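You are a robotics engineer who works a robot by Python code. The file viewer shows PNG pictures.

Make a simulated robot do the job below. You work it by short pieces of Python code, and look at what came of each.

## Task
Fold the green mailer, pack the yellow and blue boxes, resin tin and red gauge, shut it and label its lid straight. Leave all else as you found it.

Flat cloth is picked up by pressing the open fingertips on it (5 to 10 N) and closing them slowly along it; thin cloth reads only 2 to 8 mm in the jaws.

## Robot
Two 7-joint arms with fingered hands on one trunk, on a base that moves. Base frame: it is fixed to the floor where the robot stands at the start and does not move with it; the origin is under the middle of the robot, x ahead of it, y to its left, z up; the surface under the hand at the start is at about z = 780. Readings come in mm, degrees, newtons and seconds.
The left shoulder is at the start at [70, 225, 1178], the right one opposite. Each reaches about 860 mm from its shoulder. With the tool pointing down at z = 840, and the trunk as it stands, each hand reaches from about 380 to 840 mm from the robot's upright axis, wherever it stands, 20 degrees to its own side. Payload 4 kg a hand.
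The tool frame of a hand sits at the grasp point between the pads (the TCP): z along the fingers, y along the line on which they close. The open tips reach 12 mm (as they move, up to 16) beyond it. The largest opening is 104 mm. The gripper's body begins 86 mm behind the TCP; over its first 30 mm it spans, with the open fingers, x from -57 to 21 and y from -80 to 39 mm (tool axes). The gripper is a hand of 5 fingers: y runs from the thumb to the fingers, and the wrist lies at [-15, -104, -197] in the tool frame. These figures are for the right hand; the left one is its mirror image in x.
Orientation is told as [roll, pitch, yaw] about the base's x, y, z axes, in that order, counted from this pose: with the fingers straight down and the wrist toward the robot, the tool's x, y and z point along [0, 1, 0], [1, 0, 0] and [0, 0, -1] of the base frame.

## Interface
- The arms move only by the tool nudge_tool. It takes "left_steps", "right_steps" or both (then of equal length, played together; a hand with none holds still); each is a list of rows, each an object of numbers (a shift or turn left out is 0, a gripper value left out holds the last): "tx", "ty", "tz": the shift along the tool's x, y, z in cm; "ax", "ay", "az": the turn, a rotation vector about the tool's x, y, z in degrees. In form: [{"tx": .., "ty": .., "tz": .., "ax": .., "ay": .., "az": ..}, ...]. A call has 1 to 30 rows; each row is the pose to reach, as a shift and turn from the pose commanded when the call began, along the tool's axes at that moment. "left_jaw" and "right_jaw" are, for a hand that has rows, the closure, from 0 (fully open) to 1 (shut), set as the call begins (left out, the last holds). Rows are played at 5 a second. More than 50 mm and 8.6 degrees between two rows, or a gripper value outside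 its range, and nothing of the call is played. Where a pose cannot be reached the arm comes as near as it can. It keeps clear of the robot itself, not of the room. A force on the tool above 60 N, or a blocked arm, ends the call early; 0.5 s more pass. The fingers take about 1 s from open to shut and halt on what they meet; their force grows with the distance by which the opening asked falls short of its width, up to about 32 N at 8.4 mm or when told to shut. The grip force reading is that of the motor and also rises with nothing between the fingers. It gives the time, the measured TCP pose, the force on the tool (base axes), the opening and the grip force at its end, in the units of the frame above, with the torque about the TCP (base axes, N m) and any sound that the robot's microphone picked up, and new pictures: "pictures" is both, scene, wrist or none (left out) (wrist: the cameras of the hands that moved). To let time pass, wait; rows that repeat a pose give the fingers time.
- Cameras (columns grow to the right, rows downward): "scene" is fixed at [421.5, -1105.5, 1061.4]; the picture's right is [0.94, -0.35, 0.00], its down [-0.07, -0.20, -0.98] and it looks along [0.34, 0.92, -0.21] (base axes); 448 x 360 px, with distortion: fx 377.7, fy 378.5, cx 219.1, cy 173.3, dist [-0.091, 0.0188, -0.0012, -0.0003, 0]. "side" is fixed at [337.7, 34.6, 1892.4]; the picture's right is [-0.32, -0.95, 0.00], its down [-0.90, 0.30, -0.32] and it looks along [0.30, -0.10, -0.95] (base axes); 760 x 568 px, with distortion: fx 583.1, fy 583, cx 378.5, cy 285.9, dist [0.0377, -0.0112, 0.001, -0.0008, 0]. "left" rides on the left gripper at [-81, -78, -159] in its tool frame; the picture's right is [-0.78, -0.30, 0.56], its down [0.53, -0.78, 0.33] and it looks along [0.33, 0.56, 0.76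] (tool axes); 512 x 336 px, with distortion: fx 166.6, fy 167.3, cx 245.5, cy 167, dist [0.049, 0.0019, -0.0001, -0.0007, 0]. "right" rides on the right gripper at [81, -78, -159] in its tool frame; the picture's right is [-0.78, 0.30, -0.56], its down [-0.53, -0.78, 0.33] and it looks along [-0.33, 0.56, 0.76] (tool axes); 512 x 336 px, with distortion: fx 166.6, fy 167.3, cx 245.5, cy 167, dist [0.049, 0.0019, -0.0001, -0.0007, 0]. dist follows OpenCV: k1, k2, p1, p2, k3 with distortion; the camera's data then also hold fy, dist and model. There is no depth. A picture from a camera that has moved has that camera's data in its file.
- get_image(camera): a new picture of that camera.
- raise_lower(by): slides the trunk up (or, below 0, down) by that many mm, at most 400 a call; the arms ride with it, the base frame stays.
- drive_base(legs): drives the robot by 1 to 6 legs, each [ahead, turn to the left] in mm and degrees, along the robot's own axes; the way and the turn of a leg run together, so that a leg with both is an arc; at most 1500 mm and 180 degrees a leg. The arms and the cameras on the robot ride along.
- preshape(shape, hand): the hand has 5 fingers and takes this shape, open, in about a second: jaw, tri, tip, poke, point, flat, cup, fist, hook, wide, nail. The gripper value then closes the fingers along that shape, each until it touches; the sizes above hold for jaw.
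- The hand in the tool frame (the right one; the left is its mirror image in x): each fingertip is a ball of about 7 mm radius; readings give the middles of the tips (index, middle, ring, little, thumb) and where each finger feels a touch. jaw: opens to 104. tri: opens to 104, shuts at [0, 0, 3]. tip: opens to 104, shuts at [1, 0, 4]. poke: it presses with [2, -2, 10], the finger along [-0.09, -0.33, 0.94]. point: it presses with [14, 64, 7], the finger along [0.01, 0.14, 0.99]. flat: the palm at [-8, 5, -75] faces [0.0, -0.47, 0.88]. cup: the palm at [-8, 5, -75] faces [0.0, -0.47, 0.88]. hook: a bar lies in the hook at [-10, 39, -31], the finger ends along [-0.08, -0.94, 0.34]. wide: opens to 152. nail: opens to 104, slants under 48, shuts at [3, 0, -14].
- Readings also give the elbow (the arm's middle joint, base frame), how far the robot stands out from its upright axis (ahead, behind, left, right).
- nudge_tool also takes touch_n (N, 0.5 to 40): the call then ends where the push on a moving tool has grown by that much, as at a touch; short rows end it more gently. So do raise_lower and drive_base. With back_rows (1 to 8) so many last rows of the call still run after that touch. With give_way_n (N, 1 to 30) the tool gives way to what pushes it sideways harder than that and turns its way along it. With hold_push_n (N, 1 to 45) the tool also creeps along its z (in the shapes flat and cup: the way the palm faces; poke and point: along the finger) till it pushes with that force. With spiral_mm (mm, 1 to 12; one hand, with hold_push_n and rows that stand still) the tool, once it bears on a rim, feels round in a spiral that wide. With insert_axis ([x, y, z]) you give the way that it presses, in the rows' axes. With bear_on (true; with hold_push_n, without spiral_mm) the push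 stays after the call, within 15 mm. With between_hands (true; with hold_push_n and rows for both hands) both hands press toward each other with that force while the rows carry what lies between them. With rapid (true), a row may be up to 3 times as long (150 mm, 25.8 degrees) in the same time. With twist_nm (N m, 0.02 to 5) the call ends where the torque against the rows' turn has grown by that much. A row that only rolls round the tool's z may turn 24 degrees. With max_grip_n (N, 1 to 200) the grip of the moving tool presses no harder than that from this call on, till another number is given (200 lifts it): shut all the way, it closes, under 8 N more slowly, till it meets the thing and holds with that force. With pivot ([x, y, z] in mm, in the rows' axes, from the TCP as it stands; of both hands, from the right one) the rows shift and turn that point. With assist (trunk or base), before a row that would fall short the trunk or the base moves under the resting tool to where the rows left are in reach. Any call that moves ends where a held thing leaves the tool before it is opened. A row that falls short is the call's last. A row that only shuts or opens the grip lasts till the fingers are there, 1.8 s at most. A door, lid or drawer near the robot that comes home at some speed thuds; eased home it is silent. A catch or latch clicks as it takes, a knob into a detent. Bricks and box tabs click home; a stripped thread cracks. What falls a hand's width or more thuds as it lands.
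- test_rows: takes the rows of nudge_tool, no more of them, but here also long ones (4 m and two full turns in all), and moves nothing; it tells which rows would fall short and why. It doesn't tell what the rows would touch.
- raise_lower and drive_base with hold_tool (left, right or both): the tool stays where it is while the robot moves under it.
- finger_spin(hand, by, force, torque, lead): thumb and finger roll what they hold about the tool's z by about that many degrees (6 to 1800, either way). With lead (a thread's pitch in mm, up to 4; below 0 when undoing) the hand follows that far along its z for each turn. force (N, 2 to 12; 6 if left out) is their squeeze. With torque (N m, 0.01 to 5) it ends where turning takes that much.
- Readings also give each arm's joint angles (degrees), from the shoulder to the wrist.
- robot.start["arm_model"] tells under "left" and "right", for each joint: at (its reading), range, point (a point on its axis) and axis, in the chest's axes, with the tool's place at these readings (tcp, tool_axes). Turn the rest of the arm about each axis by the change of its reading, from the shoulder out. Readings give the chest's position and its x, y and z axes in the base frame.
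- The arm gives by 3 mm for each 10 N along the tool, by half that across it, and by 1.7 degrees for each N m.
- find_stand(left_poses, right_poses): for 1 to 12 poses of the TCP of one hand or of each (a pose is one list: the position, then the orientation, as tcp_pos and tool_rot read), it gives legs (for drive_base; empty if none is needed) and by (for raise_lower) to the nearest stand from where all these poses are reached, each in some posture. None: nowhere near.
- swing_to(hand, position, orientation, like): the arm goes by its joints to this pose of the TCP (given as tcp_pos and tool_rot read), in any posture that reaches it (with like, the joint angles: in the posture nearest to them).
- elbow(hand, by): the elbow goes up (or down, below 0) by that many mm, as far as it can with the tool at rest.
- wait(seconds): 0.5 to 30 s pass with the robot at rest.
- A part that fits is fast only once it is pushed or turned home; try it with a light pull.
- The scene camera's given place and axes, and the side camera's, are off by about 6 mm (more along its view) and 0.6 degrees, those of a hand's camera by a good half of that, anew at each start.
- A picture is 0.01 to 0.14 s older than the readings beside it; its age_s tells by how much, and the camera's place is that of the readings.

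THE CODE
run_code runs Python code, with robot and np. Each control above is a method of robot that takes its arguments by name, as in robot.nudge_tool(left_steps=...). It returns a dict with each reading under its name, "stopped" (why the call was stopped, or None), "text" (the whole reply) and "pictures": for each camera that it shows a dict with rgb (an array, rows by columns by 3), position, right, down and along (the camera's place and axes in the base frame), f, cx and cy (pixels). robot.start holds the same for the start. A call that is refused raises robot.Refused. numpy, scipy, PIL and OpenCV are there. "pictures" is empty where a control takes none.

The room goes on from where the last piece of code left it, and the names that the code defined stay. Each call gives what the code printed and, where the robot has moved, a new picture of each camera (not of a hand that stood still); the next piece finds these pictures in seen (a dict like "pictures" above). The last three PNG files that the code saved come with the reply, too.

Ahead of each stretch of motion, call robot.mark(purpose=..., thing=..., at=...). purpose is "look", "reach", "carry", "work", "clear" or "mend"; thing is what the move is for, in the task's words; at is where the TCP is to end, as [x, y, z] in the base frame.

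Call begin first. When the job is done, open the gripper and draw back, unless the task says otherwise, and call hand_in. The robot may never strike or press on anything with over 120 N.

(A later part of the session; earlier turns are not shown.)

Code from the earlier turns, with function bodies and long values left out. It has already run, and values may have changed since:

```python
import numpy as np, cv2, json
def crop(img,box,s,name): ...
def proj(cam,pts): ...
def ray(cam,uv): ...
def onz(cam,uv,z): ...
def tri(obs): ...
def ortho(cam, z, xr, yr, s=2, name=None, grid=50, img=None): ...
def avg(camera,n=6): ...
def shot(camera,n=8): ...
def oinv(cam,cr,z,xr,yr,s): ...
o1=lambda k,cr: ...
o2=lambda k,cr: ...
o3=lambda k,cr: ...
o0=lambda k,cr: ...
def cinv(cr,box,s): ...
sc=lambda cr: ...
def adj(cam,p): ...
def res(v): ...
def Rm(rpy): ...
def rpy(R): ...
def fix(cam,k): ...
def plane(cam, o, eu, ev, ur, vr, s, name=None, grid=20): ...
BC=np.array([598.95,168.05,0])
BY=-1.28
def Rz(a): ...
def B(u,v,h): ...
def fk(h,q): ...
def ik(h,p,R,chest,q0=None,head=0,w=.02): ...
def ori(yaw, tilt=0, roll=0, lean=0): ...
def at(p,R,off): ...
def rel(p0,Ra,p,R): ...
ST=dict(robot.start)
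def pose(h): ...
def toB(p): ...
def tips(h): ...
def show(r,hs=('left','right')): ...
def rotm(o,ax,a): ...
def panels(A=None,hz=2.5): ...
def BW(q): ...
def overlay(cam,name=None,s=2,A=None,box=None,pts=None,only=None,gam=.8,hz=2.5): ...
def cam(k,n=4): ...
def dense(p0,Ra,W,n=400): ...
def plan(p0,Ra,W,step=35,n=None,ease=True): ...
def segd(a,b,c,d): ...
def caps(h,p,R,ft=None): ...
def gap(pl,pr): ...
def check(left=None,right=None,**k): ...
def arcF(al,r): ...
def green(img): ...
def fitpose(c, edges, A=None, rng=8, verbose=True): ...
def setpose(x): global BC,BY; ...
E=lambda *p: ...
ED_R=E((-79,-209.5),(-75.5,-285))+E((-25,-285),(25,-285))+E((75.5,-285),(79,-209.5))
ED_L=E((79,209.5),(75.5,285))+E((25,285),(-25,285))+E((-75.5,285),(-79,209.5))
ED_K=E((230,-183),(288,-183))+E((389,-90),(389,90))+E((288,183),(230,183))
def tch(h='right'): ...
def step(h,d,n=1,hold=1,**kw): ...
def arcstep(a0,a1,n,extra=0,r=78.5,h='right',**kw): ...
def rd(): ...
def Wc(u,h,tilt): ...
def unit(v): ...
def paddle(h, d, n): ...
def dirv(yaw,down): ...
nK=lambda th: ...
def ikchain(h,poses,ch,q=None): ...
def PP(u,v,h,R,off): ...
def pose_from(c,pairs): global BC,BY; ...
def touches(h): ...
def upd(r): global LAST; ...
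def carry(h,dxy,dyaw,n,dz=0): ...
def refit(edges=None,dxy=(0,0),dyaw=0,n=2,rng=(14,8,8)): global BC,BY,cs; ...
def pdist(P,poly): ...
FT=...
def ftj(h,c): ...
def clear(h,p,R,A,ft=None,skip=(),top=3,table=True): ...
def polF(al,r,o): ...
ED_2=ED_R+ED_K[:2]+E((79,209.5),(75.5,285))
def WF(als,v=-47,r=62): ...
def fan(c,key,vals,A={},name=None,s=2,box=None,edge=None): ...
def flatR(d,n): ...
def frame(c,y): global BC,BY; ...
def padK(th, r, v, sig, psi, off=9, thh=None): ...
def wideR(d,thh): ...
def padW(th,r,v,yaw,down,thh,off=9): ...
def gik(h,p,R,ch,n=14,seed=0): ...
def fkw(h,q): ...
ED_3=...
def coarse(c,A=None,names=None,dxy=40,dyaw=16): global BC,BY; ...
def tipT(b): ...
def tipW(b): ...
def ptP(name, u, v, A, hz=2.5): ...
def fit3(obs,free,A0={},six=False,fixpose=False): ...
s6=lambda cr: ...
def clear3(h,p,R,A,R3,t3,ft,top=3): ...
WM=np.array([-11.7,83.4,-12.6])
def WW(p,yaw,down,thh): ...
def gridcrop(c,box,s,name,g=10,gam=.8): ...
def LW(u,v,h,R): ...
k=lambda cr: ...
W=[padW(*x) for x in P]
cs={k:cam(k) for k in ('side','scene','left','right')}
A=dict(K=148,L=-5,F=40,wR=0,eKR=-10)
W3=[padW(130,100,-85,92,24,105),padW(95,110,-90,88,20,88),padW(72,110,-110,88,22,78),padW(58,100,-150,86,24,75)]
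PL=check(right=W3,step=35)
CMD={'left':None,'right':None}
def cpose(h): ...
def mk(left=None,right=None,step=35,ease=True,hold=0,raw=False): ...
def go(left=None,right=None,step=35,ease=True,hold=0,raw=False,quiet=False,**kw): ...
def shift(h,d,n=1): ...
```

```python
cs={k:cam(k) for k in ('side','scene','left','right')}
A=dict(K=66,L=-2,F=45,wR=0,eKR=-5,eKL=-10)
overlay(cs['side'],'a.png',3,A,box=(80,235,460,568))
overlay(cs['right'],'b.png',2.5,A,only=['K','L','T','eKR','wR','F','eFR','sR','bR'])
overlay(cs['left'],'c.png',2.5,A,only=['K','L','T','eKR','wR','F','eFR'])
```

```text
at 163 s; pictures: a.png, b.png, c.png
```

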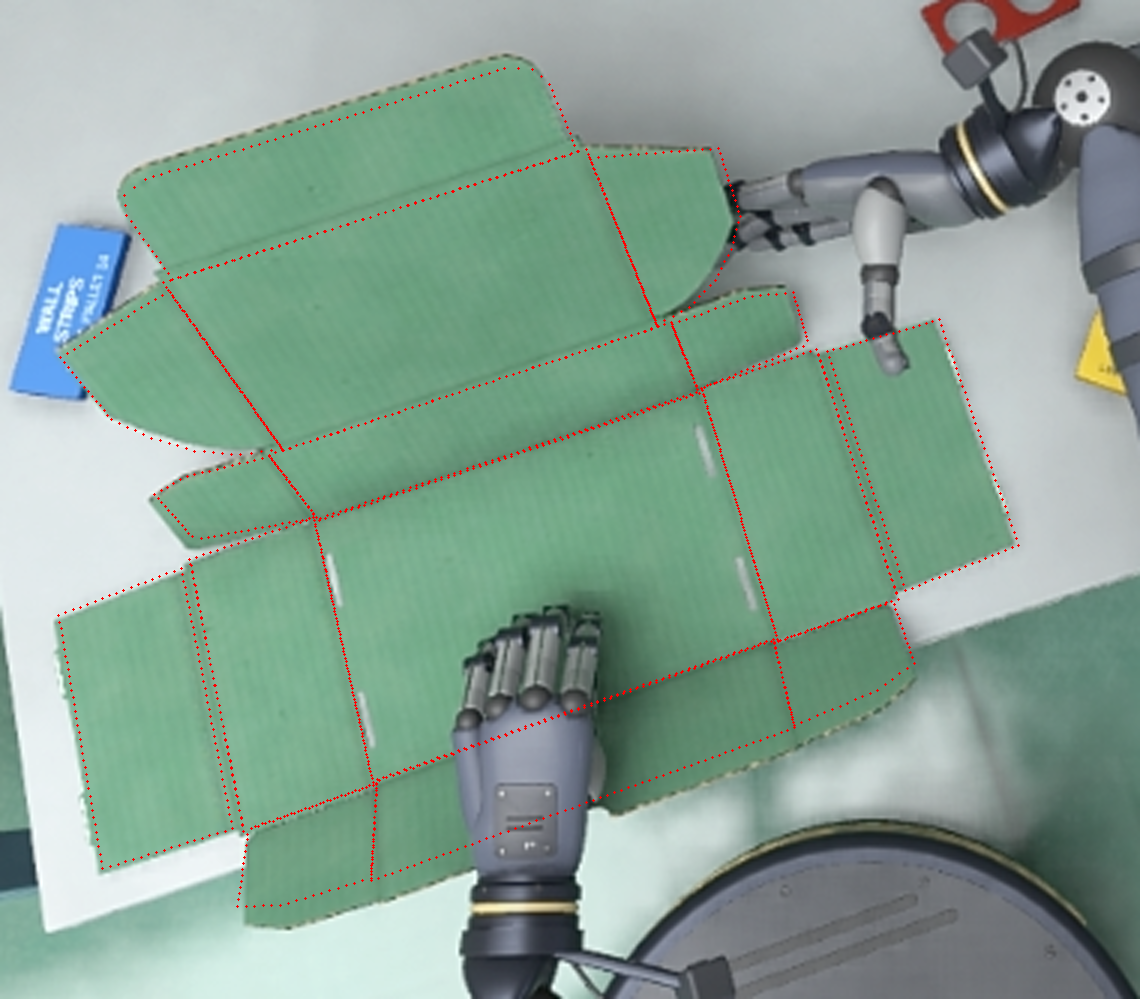

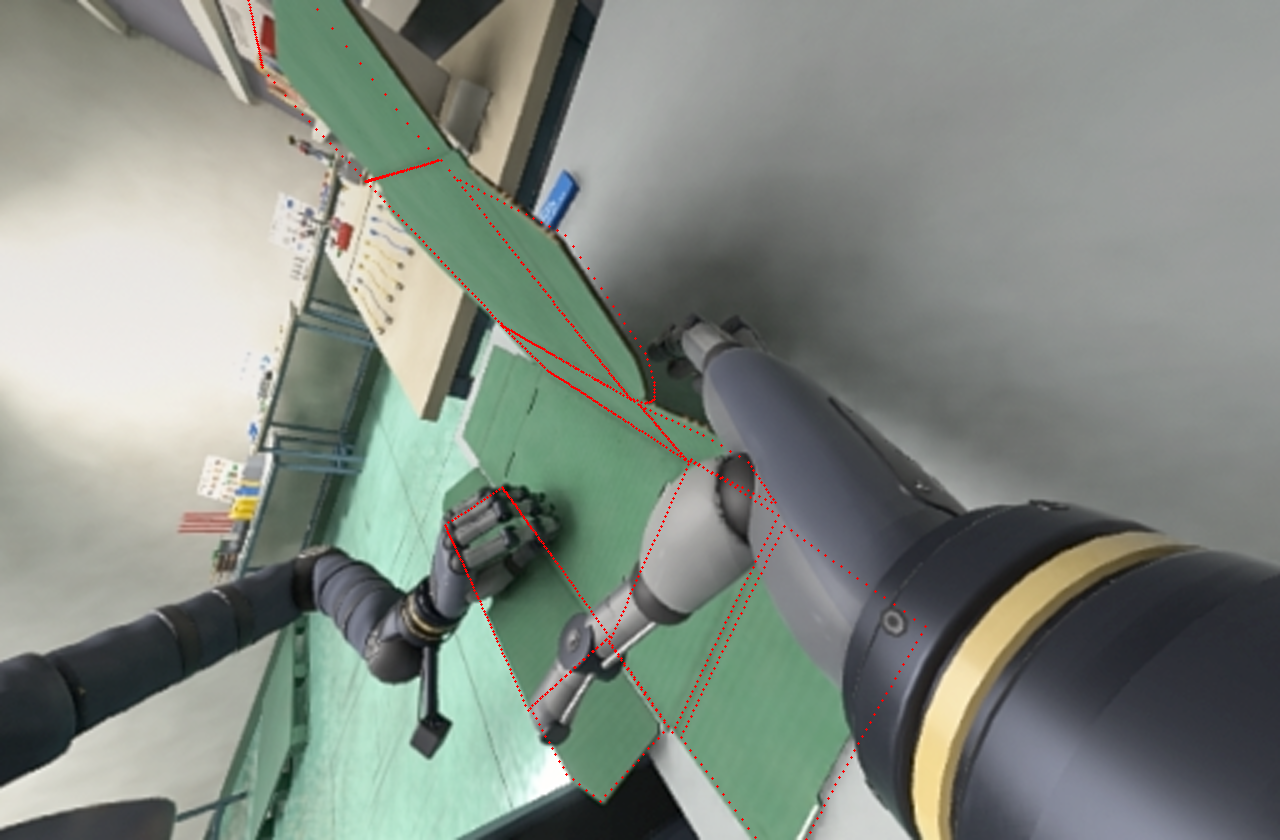

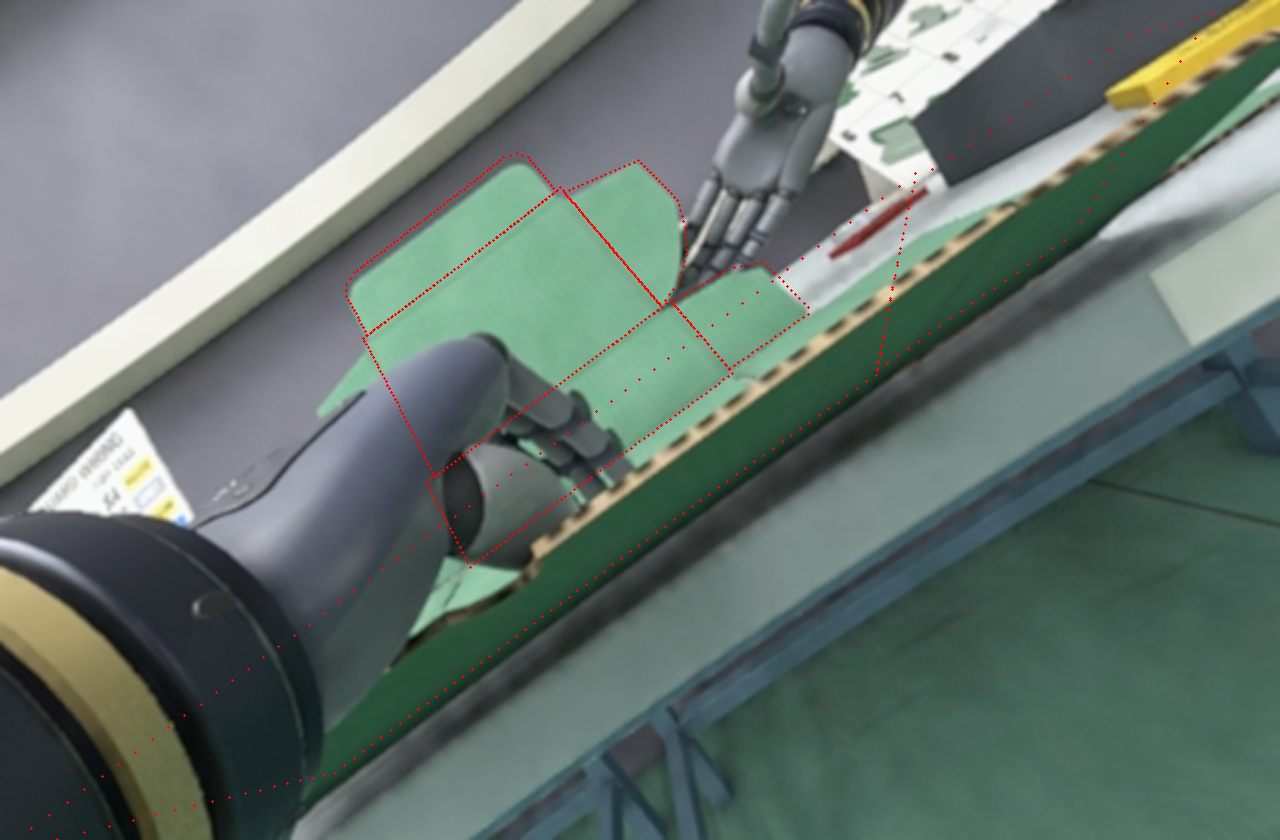

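```python
A0=dict(K=64,L=-2,F=58)
RH=ori(-30,10)
WL=[(B(-30,-12,36),ori(-18,42)),(B(-15,15,75),ori(-20,32)),(B(-10,130,95),ori(-25,20)),(B(-3,240,60),RH),(B(-3,250,22),RH)]
PL=check(left=WL,step=40)
for i,(pp,RR) in enumerate(PL['left']): print(i,toB(pp).round(0),(pp+RR@np.array([15,-104,-197])).round(0),clear('left',pp,RR,A0,top=3))
for K in (90,110,130,150,170): print(K,clear('left',B(-3,250,13),RH,dict(K=K,F=58),skip=('bL','aL','sL'),table=False,top=3))
```

```text
rows 11 hand gap (197.3, 'f0b', 'f1b')
every row is in reach
left fingertips at the last pose, as now bent (base frame): [[498.0, 460.0, 801.0], [506.0, 475.0, 801.0], [514.0, 490.0, 805.0], [521.0, 502.0, 817.0], [487.0, 472.0, 802.0]]
0 [-38. -16.  16.] [263. 281. 865.] [(-16.1, 'thumb0', 'F'), (-10.0, 'thumb', 'F'), (-9.0, 'palm1', 'F')]
1 [-25.  -7.  49.] [283. 289. 916.] [(11.8, 'thumb0', 'F'), (17.8, 'thumb', 'F'), (22.3, 'cuff', 'F')]
2 [-15.  14.  74.] [306. 311. 965.] [(39.2, 'thumb0', 'F'), (45.2, 'thumb', 'F'), (56.7, 'cuff', 'F')]
3 [-13.  48.  86.] [319. 347. 991.] [(52.2, 'thumb0', 'F'), (58.2, 'thumb', 'F'), (70.9, 'thumb', 'base')]
4 [-12.  85.  92.] [ 330.  385. 1008.] [(61.2, 'thumb0', 'F'), (64.7, 'thumb0', 'eFL'), (67.2, 'thumb', 'F')]
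5 [-10. 121.  95.] [ 341.  422. 1022.] [(69.0, 'thumb0', 'eFL'), (69.6, 'thumb0', 'F'), (75.0, 'thumb', 'eFL')]
6 [ -8. 158.  93.] [ 353.  459. 1029.] [(73.3, 'thumb0', 'eFL'), (78.9, 'thumb', 'sL'), (79.3, 'thumb', 'eFL')]
7 [ -6. 194.  85.] [ 364.  494. 1028.] [(71.0, 'thumb', 'sL'), (71.4, 'thumb', 'aL'), (72.1, 'thumb', 'bL')]
8 [ -3. 228.  70.] [ 377.  528. 1022.] [(57.0, 'thumb', 'bL'), (57.9, 'f1b', 'bL'), (58.0, 'f0b', 'bL')]
9 [ -3. 247.  40.] [383. 546. 996.] [(27.1, 'thumb', 'bL'), (27.6, 'f1b', 'bL'), (27.7, 'f0b', 'bL')]
10 [ -3. 250.  22.] [383. 549. 978.] [(8.8, 'thumb', 'bL'), (9.3, 'f1b', 'bL'), (9.4, 'f0b', 'bL')]
90 [(61.6, 'f1a', 'eKL'), (63.6, 'f1b', 'eKL'), (69.0, 'f2a', 'eKL')]
110 [(47.2, 'f1a', 'eKL'), (49.2, 'f1b', 'eKL'), (51.7, 'f0a', 'eKL')]
130 [(37.5, 'f0a', 'eKL'), (37.9, 'f1a', 'eKL'), (39.5, 'f0b', 'eKL')]
150 [(33.8, 'f0a', 'eKL'), (33.8, 'f0b', 'eKL'), (39.0, 'f1a', 'eKL')]
170 [(34.0, 'f0b', 'eKL'), (43.4, 'f0a', 'eKL'), (44.1, 'f1b', 'eKL')]
at 163 s; pictures: scene, side
```

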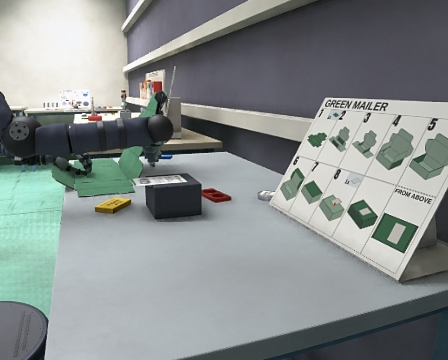

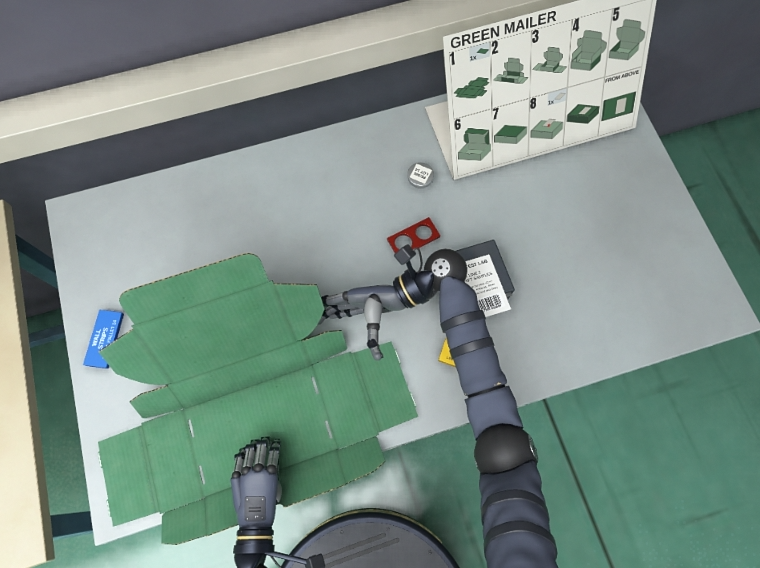

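```python
WL=[(B(-46,-17,20),ori(-18,46)),(B(-28,-10,42),ori(-18,42)),(B(-15,25,75),ori(-20,32)),(B(-10,130,90),ori(-25,20)),(B(-3,238,58),RH),(B(-3,248,24),RH)]
PLl=plan(*cpose('left'),WL,38)+[(B(-3,248,h),RH) for h in (15,9,4,1,1,1)]
robot.mark(purpose='reach',thing='green mailer',at=B(-3,248,11).tolist())
r=go(left=PLl,raw=True,left_jaw=0.95)
print(touches('left'))
```

```text
left off aim [-3.6  1.5 14.1] CMD kept
t 166.7 stopped: None
  > left_touch: [-, -, -, -, [-3.1, -10.5, 10.4]]
  > left joints allow a turn about the tool's z of: [0.0, -150.0]
  left tcpB [ -6.6 249.5  15.1] rot [0.0, -10.3, -29.8] F [-6.2, 4.7, 27.1] w 6.2 g 0.0 q [35, 76, -68, 112, 47, -21, 24] elb [151, 714, 1100]
     indexB [ -0.3 238.6  12.8] thumbB [-13.2 254.1  11.7]
[(4, [-15.5, 251.0, 3.0])]
at 167 s; pictures: scene, left, side
```

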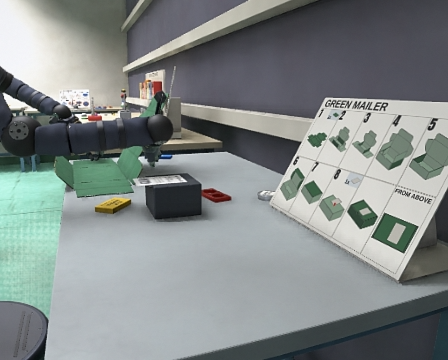

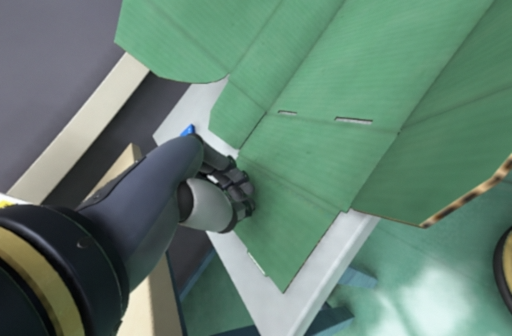

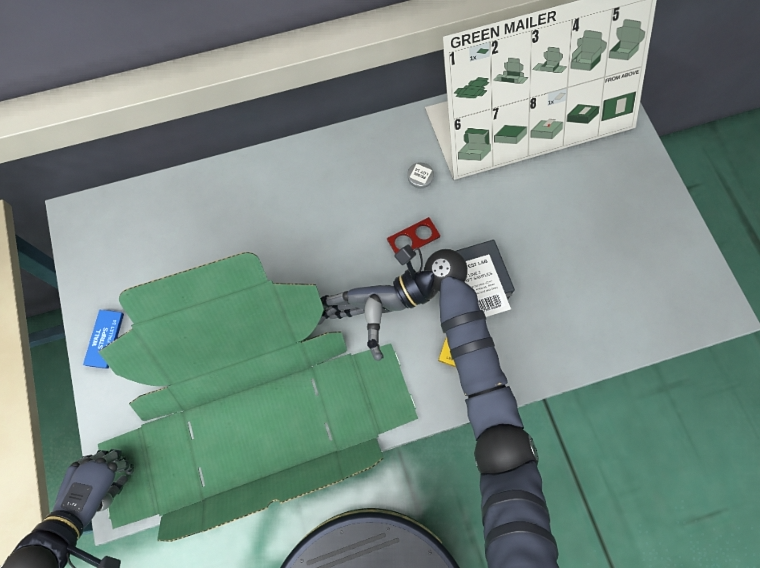

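```python
FW=np.array(FT['right']['wide'],float)
def lowtips(p,R,K):
    n=nK(K);e=np.array([n[2],0,-n[0]]);T=np.array([toB(p+R@t) for t in FW])-[81,0,1.25]
    return np.c_[T@e,T[:,1],-(T@n)].round(0)
P2=[(62,112,-110,86,20,66),(72,112,-85,88,18,74),(100,108,-80,90,20,92),(130,100,-78,92,28,108),(150,94,-78,92,40,122),(171,90,-78,92,50,134)]
W=[padW(*x) for x in P2]
for x,w in zip(P2,W):
    print(x,toB(w[0]).round(0),np.round(rpy(w[1])),[c for c in clear('right',*w,{'K':x[0],'F':40,'eKR':-30 if x[0]>140 else 0},ft=FW,top=9) if not (c[1] in('f0b','f1b','f2b') and c[2] in 'LK')][:4])
    print('   r,v,off',lowtips(*w,x[0]).tolist())
ch=np.array(ST['chest position']) if 'chest position' in ST else np.array([19.3,171.4,1177.7])
ikchain('right',list(enumerate(W)),ch)
PL=check(right=W,step=30)
```

```text
(62, 112, -110, 86, 20, 66) [  80. -141.  147.] [90. 29. 37.] [(-11.0, 'f2a', 'wR'), (-10.8, 'f1a', 'wR'), (-9.9, 'f0a', 'wR'), (-8.9, 'f0b', 'wR')]
   r,v,off [[129.0, -106.0, 7.0], [112.0, -110.0, 9.0], [98.0, -117.0, 8.0], [87.0, -142.0, 14.0], [141.0, -196.0, -132.0]]
(72, 112, -85, 88, 18, 74) [  60. -122.  148.] [87. 23. 40.] [(-16.3, 'palm2', 'wR'), (-11.3, 'f0a', 'wR'), (-11.0, 'f1a', 'wR'), (-9.8, 'f2a', 'wR')]
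   r,v,off [[129.0, -81.0, 7.0], [112.0, -85.0, 9.0], [98.0, -92.0, 7.0], [87.0, -117.0, 15.0], [149.0, -181.0, -123.0]]
(100, 108, -80, 90, 20, 92) [   3. -124.  135.] [74. 13. 44.] [(-1.1, 'f2a', 'wR'), (-1.0, 'palm2', 'wR'), (-0.8, 'thumb0', 'wR'), (-0.6, 'f2b', 'wR')]
   r,v,off [[125.0, -75.0, 10.0], [108.0, -80.0, 9.0], [95.0, -88.0, 6.0], [83.0, -112.0, 14.0], [176.0, -189.0, -98.0]]
(130, 100, -78, 92, 28, 108) [ -43. -128.  101.] [60. 10. 48.] [(-14.5, 'thumb0', 'wR'), (-8.5, 'thumb', 'wR'), (2.9, 'f3b', 'K'), (3.0, 'f3b', 'L')]
   r,v,off [[115.0, -71.0, 14.0], [100.0, -78.0, 9.0], [89.0, -88.0, 3.0], [76.0, -111.0, 12.0], [202.0, -196.0, -52.0]]
(150, 94, -78, 92, 40, 122) [ -61. -130.   75.] [46. 13. 51.] [(0.0, 'thumb', 'wR'), (5.4, 'f3b', 'K'), (6.7, 'f3b', 'L'), (8.0, 'f3b', 'wR')]
   r,v,off [[107.0, -69.0, 16.0], [94.0, -78.0, 9.0], [85.0, -90.0, 4.0], [71.0, -112.0, 15.0], [211.0, -197.0, -4.0]]
(171, 90, -78, 92, 50, 134) [ -69. -131.   47.] [36. 18. 52.] [(4.9, 'f3b', 'K'), (7.0, 'f2b', 'base'), (9.6, 'f2b', 'table'), (9.6, 'f3b', 'L')]
   r,v,off [[101.0, -68.0, 17.0], [90.0, -78.0, 9.0], [82.0, -91.0, 4.0], [65.0, -110.0, 14.0], [201.0, -196.0, 51.0]]
0 [ 41.  15. -11.  57.  93. -95.  29.] 0.0 elbow [ 310. -138.  949.] wrist [ 620. -139.  964.]
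1 [ 38.  14. -12.  62.  93. -95.  24.] 0.0 elbow [ 302. -130.  939.] wrist [ 611. -118.  964.]
2 [ 31.  17. -12.  77.  92. -96.  15.] 0.0 elbow [ 265. -146.  916.] wrist [ 568. -111.  976.]
3 [ 25.  20. -16.  89.  87. -95.   7.] 0.0 elbow [ 237. -164.  905.] wrist [529. -94. 984.]
4 [ 25.  23. -22.  96.  77. -96.   5.] 0.0 elbow [ 235. -176.  909.] wrist [ 509.  -64. 1002.]
5 [ 26.  24. -28.  99.  69. -96.   4.] 0.0 elbow [ 239. -178.  912.] wrist [ 498.  -33. 1003.]
rows 12 hand gap (282.9, 'f0a', 'f0b')
every row is in reach
right fingertips at the last pose, as now bent (base frame): [[485.0, 152.0, 815.0], [493.0, 141.0, 804.0], [504.0, 131.0, 798.0], [524.0, 111.0, 805.0], [392.0, 22.0, 863.0]]
at 167 s; pictures: scene, side
```

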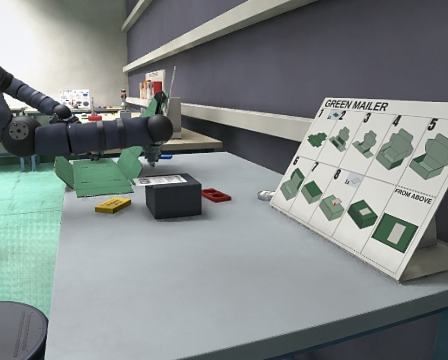

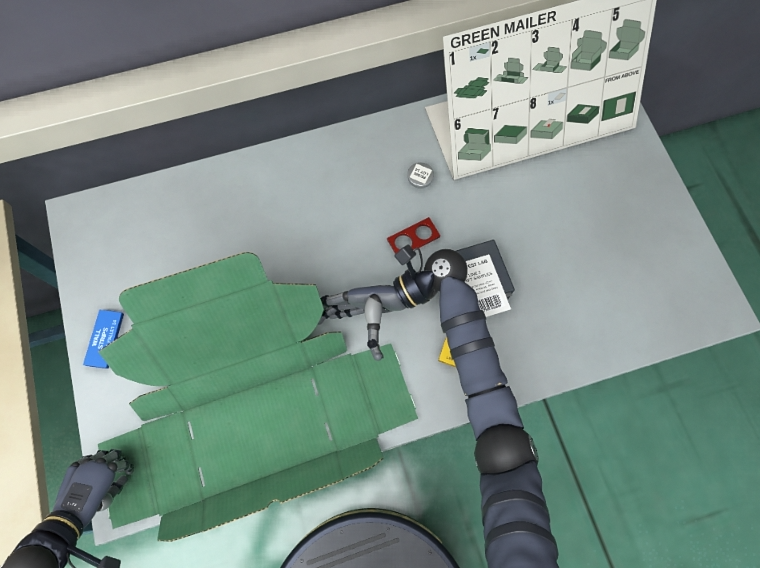

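```python
P2=[(62,112,-110,86,20,66),(72,112,-88,88,18,74),(100,108,-86,90,20,92),(130,100,-90,92,24,105),(150,94,-90,92,34,116),(163,92,-86,92,44,126)]
W=[padW(*x) for x in P2]
PLr=plan(*cpose('right'),W,28);PLr+=[PLr[-1]]*2
pl,Rl=cpose('left');PLl=[(pl+[-3,2.3,-2.],Rl)]*len(PLr)
robot.mark(purpose='work',thing='green mailer back wall',at=W[-1][0].tolist())
r=go(left=PLl,right=PLr,raw=True)
print(touches('left'),touches('right'),ST['right_wrist_torque'])
```

```text
left off aim [-0.4 -0.4 16.5] CMD kept
right off aim [ 7.9  1.7 10.3] CMD kept
t 170.1 stopped: None
  > left_touch: [-, -, -, -, [-4.0, -11.5, 10.6]]
  > right_touch: [-, [-14.3, 89.6, -8.2], [-30.0, 87.2, -12.9], -, -]
  > left joints allow a turn about the tool's z of: [0.0, -150.0]
  > right joints allow a turn about the tool's z of: [190.0, -100.0]
  left tcpB [ -6.4 249.9  15.5] rot [0.2, -10.8, -29.8] F [2.1, 0.8, 24.8] w 6.9 g 0.0 q [35, 76, -68, 112, 46, -20, 24] elb [150, 715, 1103]
     indexB [-1.00e-01  2.39e+02  1.33e+01] thumbB [-13.6 254.   11.2]
  right tcpB [ -60.6 -136.4   67.6] rot [40.1, 10.3, 49.5] F [5.9, -1.2, 24.7] w 152.2 g 0.1 q [23, 24, -21, 100, 74, -93, 2] elb [226, -184, 906]
     indexB [ -1.3 -75.7  68.1] thumbB [-106.  -203.1   93.9]
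[(4, [-16.5, 251.1, 2.9])] [(1, [8.8, -80.5, 48.7]), (2, [17.9, -93.0, 42.7])] [1.29, -1.87, -0.44]
at 170 s; pictures: scene, right, side
```

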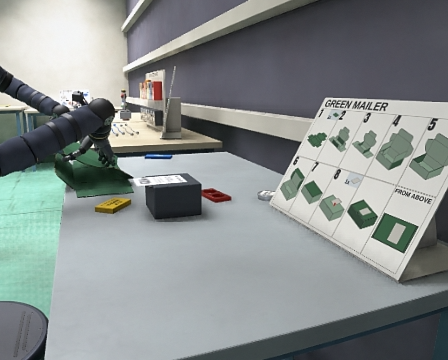

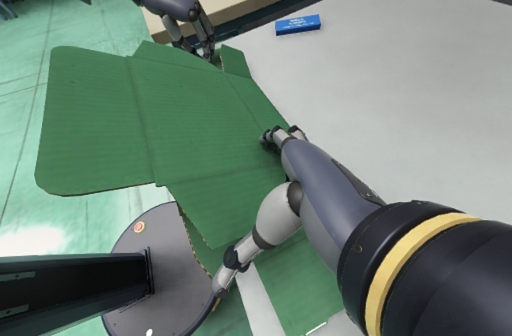

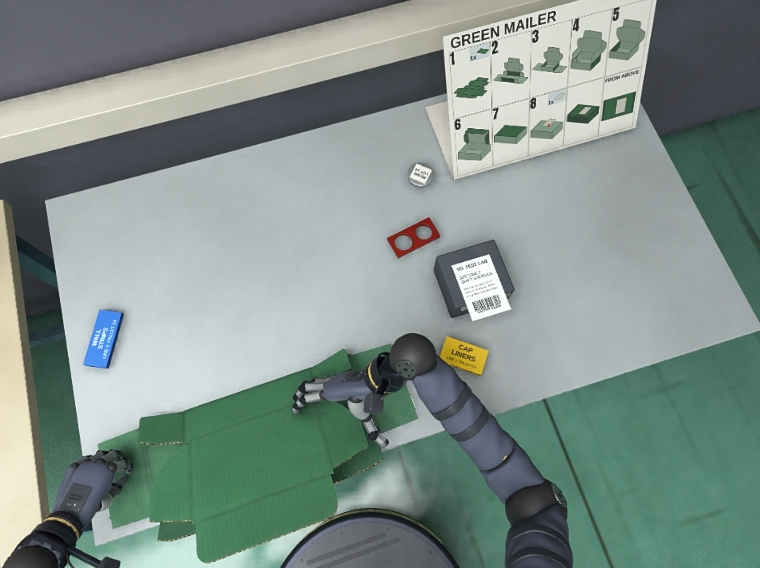

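```python
W3=[padW(148,94,-90,92,34,116),padW(130,100,-90,92,24,105),padW(95,110,-92,88,20,88),padW(70,110,-115,88,22,78),padW(56,98,-160,86,24,75)]
PLr=[cpose('right')]*6+plan(*cpose('right'),W3,26)
robot.mark(purpose='reach',thing='green mailer right back ear',at=W3[-1][0].tolist())
r=go(right=PLr,raw=True,hold=2)
print(touches('left'),touches('right'),ST['left_force'])
cs={k:cam(k) for k in ('side','left','right')}
A=dict(K=66,L=-2,F=55,wR=0,eKR=-5,eKL=-10)
overlay(cs['side'],'a.png',3,A,box=(80,235,460,568))
overlay(cs['left'],'c.png',2.5,A)
```

```text
right off aim [-0.5  1.8 -1.4] 
t 175.0 stopped: None
  > left_touch: [-, -, -, -, [-3.4, -12.4, 11.2]]
  > right joints allow a turn about the tool's z of: [80.0, -40.0]
  right tcpB [  76.6 -188.9  120. ] rot [80.6, 24.8, 36.6] F [-0.7, 0.6, -0.3] w 151.9 g 0.1 q [43, 19, -12, 52, 91, -98, 16] elb [318, -159, 962]
     indexB [ 148.7 -153.4   92.7] thumbB [  25.1 -244.8  157.7]
[(4, [-15.7, 249.6, 4.0])] [] [-0.8, -0.2, 28.0]
at 175 s; pictures: scene, right, side, a.png, c.png
```

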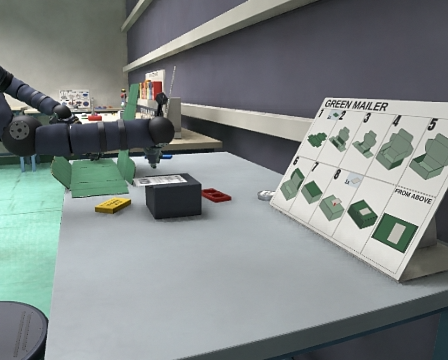

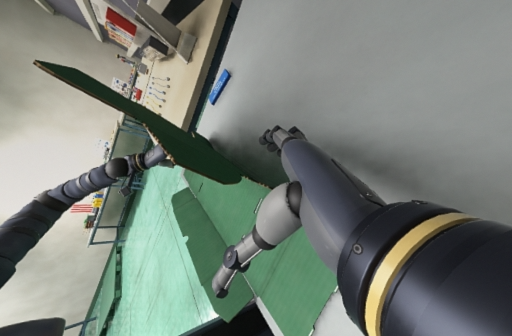

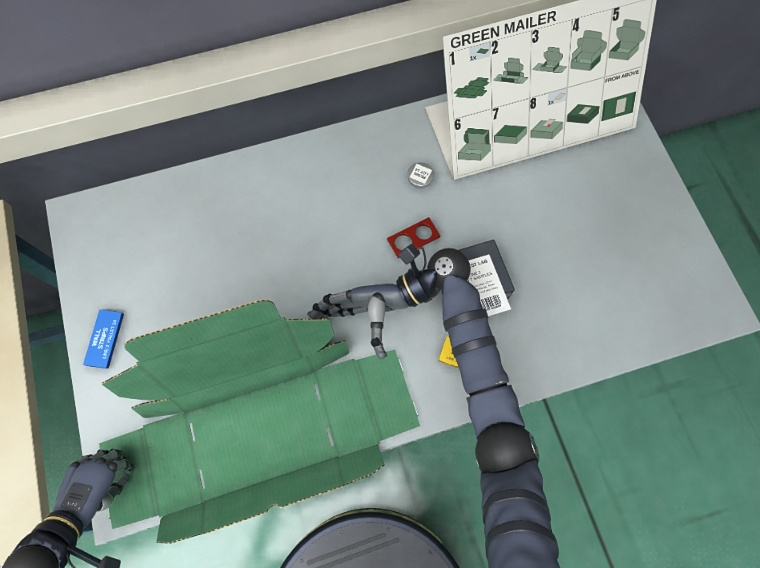

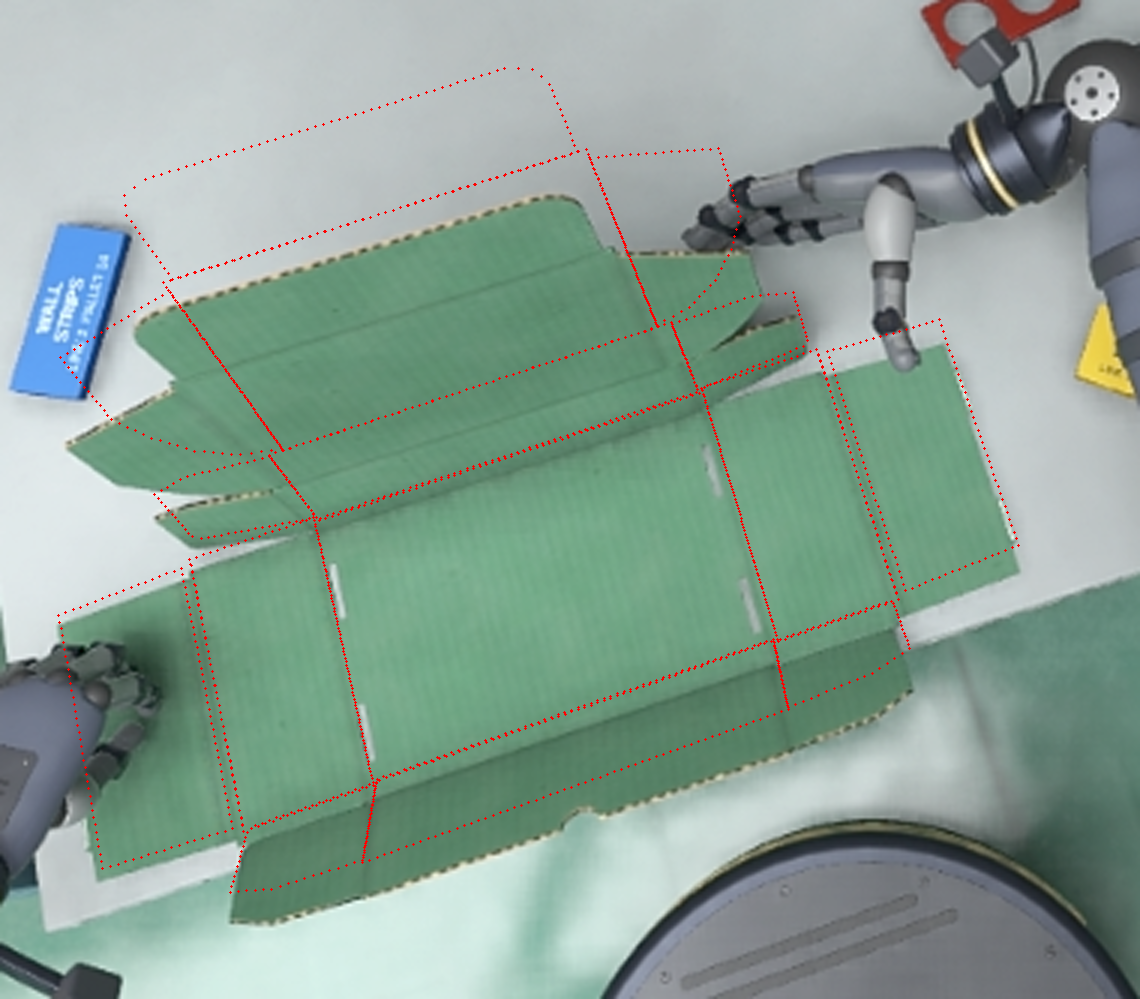

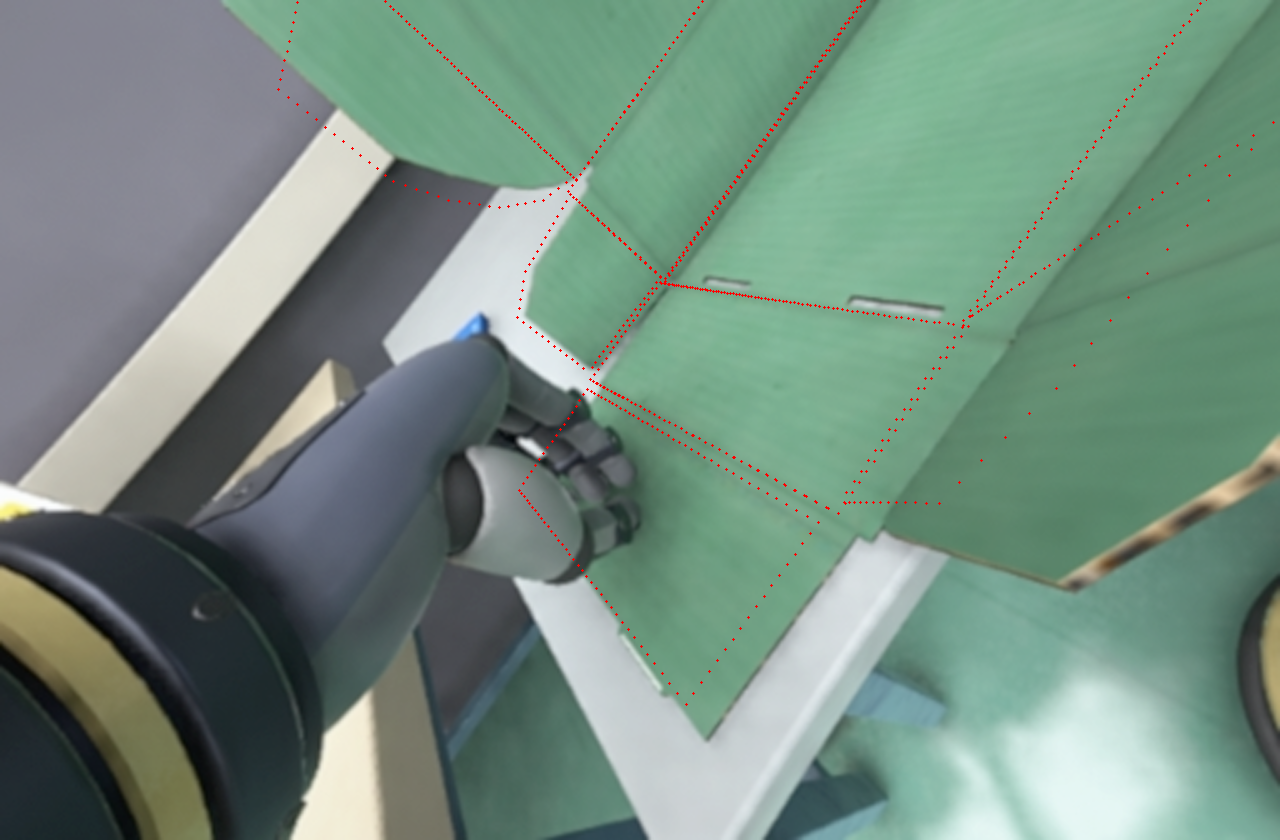

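```python
def px(X,Y,box=(80,235),s=3): return np.array([box[0]+(X+.5)/s-.5,box[1]+(Y+.5)/s-.5])
c=cs['side'];cl=cs['left'];pL=lambda X,Y:px(X,Y,(0,0),2.5)
obs=[(c,'bR',75.5,-285,px(945,343)),(c,'bR',-75.5,-285,px(1018,572)),(c,'bL',75.5,285,px(57,624)),(c,'bL',-75.5,285,px(99,880)),
(c,'L',318,-115,px(612,247)),(c,'wR',288,-183,px(750,253)),(c,'wL',288,183,px(66,443)),(c,'eKR',141,-200,px(803,317)),(c,'eKL',141,200,px(154,517)),
(c,'eFR',-141,-200,px(912,690)),(c,'eFL',-141,200,px(230,922)),(c,'F',-158,10,px(565,826)),(cl,'bL',-75.5,285,pL(708,741)),(cl,'K',159,123.5,pL(590,170)),(cl,'base',-81,126,pL(1012,338))]
x,(A,R3,t3)=fit3(obs,['K','L','F','eKR','eKL','wR','wL'],dict(K=80,F=52))
print(ED_R,ED_L,ED_K,ED_2,ED_3)
```

```text
xy yaw z pitch roll [484.1 219.2  -0.5   0.    0.    0. ] {'K': np.float64(82.1), 'L': np.float64(-7.9), 'F': np.float64(50.3), 'eKR': np.float64(-15.5), 'eKL': np.float64(-18.3), 'wR': np.float64(8.7), 'wL': np.float64(-3.6)} res [0.6 2.1 2.8 2.9 0.3 0.1 0.  1.8 1.6 1.8 0.8 0.3 1.3 3.3 1.9]
[((-79, -209.5, 2.5), (-75.5, -285, 2.5)), ((-25, -285, 2.5), (25, -285, 2.5)), ((75.5, -285, 2.5), (79, -209.5, 2.5))] [((79, 209.5, 2.5), (75.5, 285, 2.5)), ((25, 285, 2.5), (-25, 285, 2.5)), ((-75.5, 285, 2.5), (-79, 209.5, 2.5))] [((230, -183, 2.5), (288, -183, 2.5)), ((389, -90, 2.5), (389, 90, 2.5)), ((288, 183, 2.5), (230, 183, 2.5))] [((-79, -209.5, 2.5), (-75.5, -285, 2.5)), ((-25, -285, 2.5), (25, -285, 2.5)), ((75.5, -285, 2.5), (79, -209.5, 2.5)), ((230, -183, 2.5), (288, -183, 2.5)), ((389, -90, 2.5), (389, 90, 2.5)), ((79, 209.5, 2.5), (75.5, 285, 2.5))] [((230, -183, 2.5), (288, -183, 2.5)), ((389, -90, 2.5), (389, 90, 2.5)), ((288, 183, 2.5), (230, 183, 2.5)), ((79, 209.5, 2.5), (75.5, 285, 2.5)), ((25, 285, 2.5), (-25, 285, 2.5)), ((141, 200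, 2.5), (89, 200, 2.5)), ((75.5, -285, 2.5), (79, -209.5, 2.5)), ((-25, -285, 2.5), (25, -285, 2.5))]
at 175 s; pictures: none, as the robot has not moved
```

```python
frame((484.3,219),-0.7);refit(ED_R+ED_L[:1]+ED_L[2:],n=4,rng=(8,8))
A0=dict(K=80,L=-5,F=50)
DR=BC[0]-433
WL=[(B(10,247,24),RH),(B(5,225,50),RH),(B(-20,110,60),RH),(B(-45,10,36),RH),(B(-58,-13,18),RH)]
WD=[(B(-70-DR,-13,17.5),RH)]
PL=check(left=WL+WD,step=40)
for i,(pp,RR) in enumerate(PL['left']): print(i,toB(pp).round(0),clear('left',pp,RR,A0,top=3))
old=frame((433,BC[1]),BY)
for u,v,Rr in ((40,15,RH),(42,20,ori(-35,5))):
    for F in (90,110,130,147): print(u,F,clear('left',B(u,v,14),Rr,dict(K=82,L=-5,F=F),skip=('base',),table=False,top=3))
frame(old[0],old[1])
ikchain('left',list(enumerate(WL+WD+[(B(40-DR,15,14),RH)])),ch)
```

```text
du,dv [2.79 2.13] dyaw -0.14 n 44 rms 1.17
du,dv [0.08 0.08] dyaw 0.0 n 43 rms 0.26
pose [487.2 221.2   0. ] -0.83 table edge u -94.9 -96.0
rows 11 hand gap (221.5, 'f1a', 'f1b')
every row is in reach
left fingertips at the last pose, as now bent (base frame): [[367.0, 202.0, 798.0], [376.0, 216.0, 798.0], [384.0, 232.0, 802.0], [391.0, 244.0, 814.0], [353.0, 217.0, 796.0]]
0 [  9. 247.  16.] [(1.5, 'thumb', 'bL'), (3.6, 'f0b', 'bL'), (3.9, 'f1b', 'bL')]
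1 [  6. 229.  48.] [(33.1, 'thumb', 'bL'), (35.2, 'f0b', 'bL'), (35.5, 'f1b', 'bL')]
2 [ -2. 193.  55.] [(40.5, 'thumb', 'sL'), (41.0, 'thumb', 'aL'), (42.1, 'thumb', 'bL')]
3 [-10. 155.  59.] [(43.8, 'thumb', 'sL'), (45.8, 'f0b', 'sL'), (46.1, 'f1b', 'sL')]
4 [-18. 117.  60.] [(45.0, 'thumb', 'base'), (45.2, 'thumb', 'sL'), (47.1, 'f0b', 'base')]
5 [-27.  79.  57.] [(42.3, 'thumb', 'base'), (44.3, 'f0b', 'base'), (44.6, 'f1b', 'base')]
6 [-35.  43.  48.] [(33.3, 'thumb', 'base'), (35.4, 'f0b', 'base'), (35.7, 'f1b', 'base')]
7 [-46.   8.  35.] [(20.0, 'thumb', 'base'), (22.1, 'f0b', 'base'), (22.4, 'f1b', 'base')]
8 [-66. -13.  18.] [(-1.5, 'thumb0', 'F'), (2.9, 'thumb', 'base'), (3.0, 'thumb', 'F')]
9 [-105.  -13.   18.] [(-8.2, 'f0b', 'F'), (-7.7, 'f1b', 'F'), (0.7, 'f2b', 'F')]
10 [-124.  -13.   17.] [(-8.8, 'f0b', 'F'), (-8.4, 'f1b', 'F'), (-8.3, 'f2b', 'F')]
40 90 [(-0.3, 'f3a', 'K'), (1.7, 'f3b', 'K'), (3.1, 'f2a', 'K')]
40 110 [(-0.3, 'f3a', 'K'), (1.7, 'f3b', 'K'), (3.1, 'f2a', 'K')]
40 130 [(-0.3, 'f3a', 'K'), (1.7, 'f3b', 'K'), (3.1, 'f2a', 'K')]
40 147 [(-0.3, 'f3a', 'K'), (1.1, 'thumb0', 'F'), (1.7, 'f3b', 'K')]
42 90 [(-8.6, 'f3a', 'K'), (-6.6, 'f3b', 'K'), (-3.2, 'f2a', 'K')]
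42 110 [(-8.6, 'f3a', 'K'), (-6.6, 'f3b', 'K'), (-3.2, 'f2a', 'K')]
42 130 [(-8.6, 'f3a', 'K'), (-6.6, 'f3b', 'K'), (-3.2, 'f2a', 'K')]
42 147 [(-8.6, 'f3a', 'K'), (-6.6, 'f3b', 'K'), (-3.2, 'f2a', 'K')]
0 [ 38.  76. -68. 112.  50. -22.  21.] 0.0 elbow [ 154.  711. 1104.] wrist [389. 549. 980.]
1 [ 38.  76. -66. 117.  47. -28.  26.] 0.0 elbow [ 155.  711. 1107.] wrist [ 384.  527. 1006.]
2 [ 35.  61. -63. 128.  27. -49.  44.] 0.0 elbow [ 195.  677. 1042.] wrist [ 357.  413. 1016.]
3 [ 32.  43. -67. 128.  12. -64.  50.] 0.0 elbow [230. 606. 967.] wrist [331. 313. 992.]
4 [ 30.  38. -69. 126.   6. -65.  51.] 0.0 elbow [227. 586. 948.] wrist [317. 290. 974.]
5 [ 22.  40. -73. 135.  -4. -71.  55.] 0.0 elbow [193. 594. 936.] wrist [251. 291. 974.]
6 [ 33.  42. -68. 120.  13. -58.  48.] 0.0 elbow [236. 602. 968.] wrist [362. 318. 970.]
at 175 s; pictures: scene, side
```

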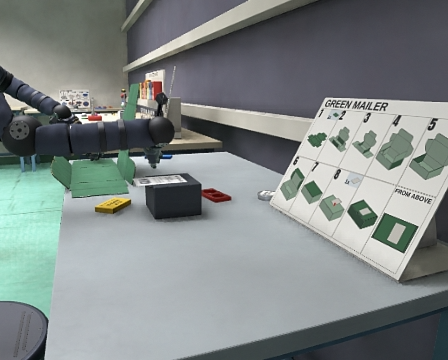

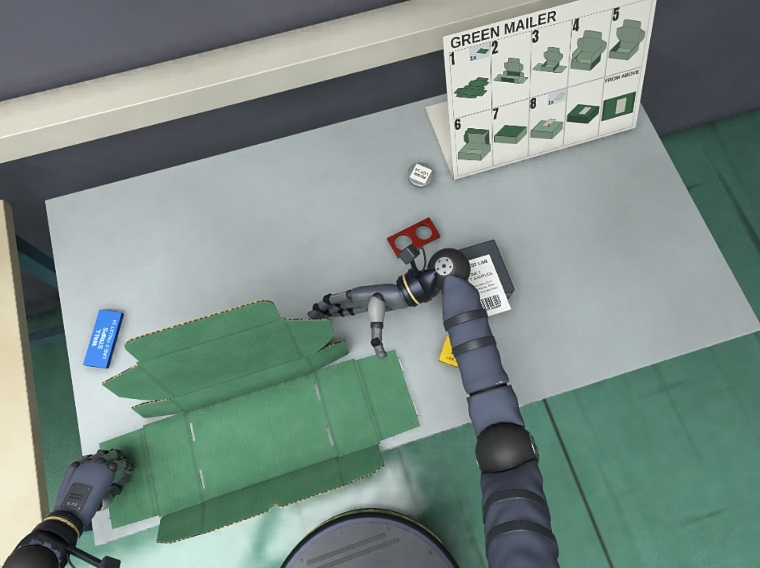

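```python
RH2=ori(-15,10)
WL=[(B(8,247,22),RH),(B(4,225,46),RH),(B(-20,110,52),RH),(B(-45,10,32),RH),(B(-58,-13,18),RH)]
P1=plan(*cpose('left'),WL,42)
P2=[(B(u,-13,17.5),RH) for u in (-68,-82,-97,-110,-119,-123)]
P3=plan(*P2[-1],[(B(-100,-8,24),RH),(B(-50,10,32),ori(-20,10)),(B(30-DR,15,26),RH2)],40)
robot.mark(purpose='work',thing='green mailer',at=P2[-1][0].tolist())
r=go(left=P1+P2+[P2[-1]]+P3,raw=True)
refit(ED_R+ED_L,dxy=(-DR,0),n=4)
overlay(cs,'a.png',3,dict(K=80,L=-5,F=50),box=(80,235,460,568))
```

```text
left off aim [-1.7  2.2 -0.1] 
t 179.5 stopped: None
  > left joints allow a turn about the tool's z of: [260.0, -80.0]
  left tcpB [-25.9  17.1  25.9] rot [-0.4, -10.1, -15.7] F [-0.1, 0.7, -0.1] w 5.7 g 0.1 q [31, 38, -67, 126, 3, -74, 61] elb [236, 583, 948]
     indexB [-17.1   8.2  23.6] thumbB [-36.3  18.6  20.9]
du,dv [-1.46  0.27] dyaw 0.37 n 33 rms 0.75
du,dv [-1.32  0.05] dyaw 0.32 n 34 rms 1.0
pose [427.1 224.7   0. ] -0.65 table edge u -34.6 -36.4
at 179 s; pictures: scene, left, side, a.png
```

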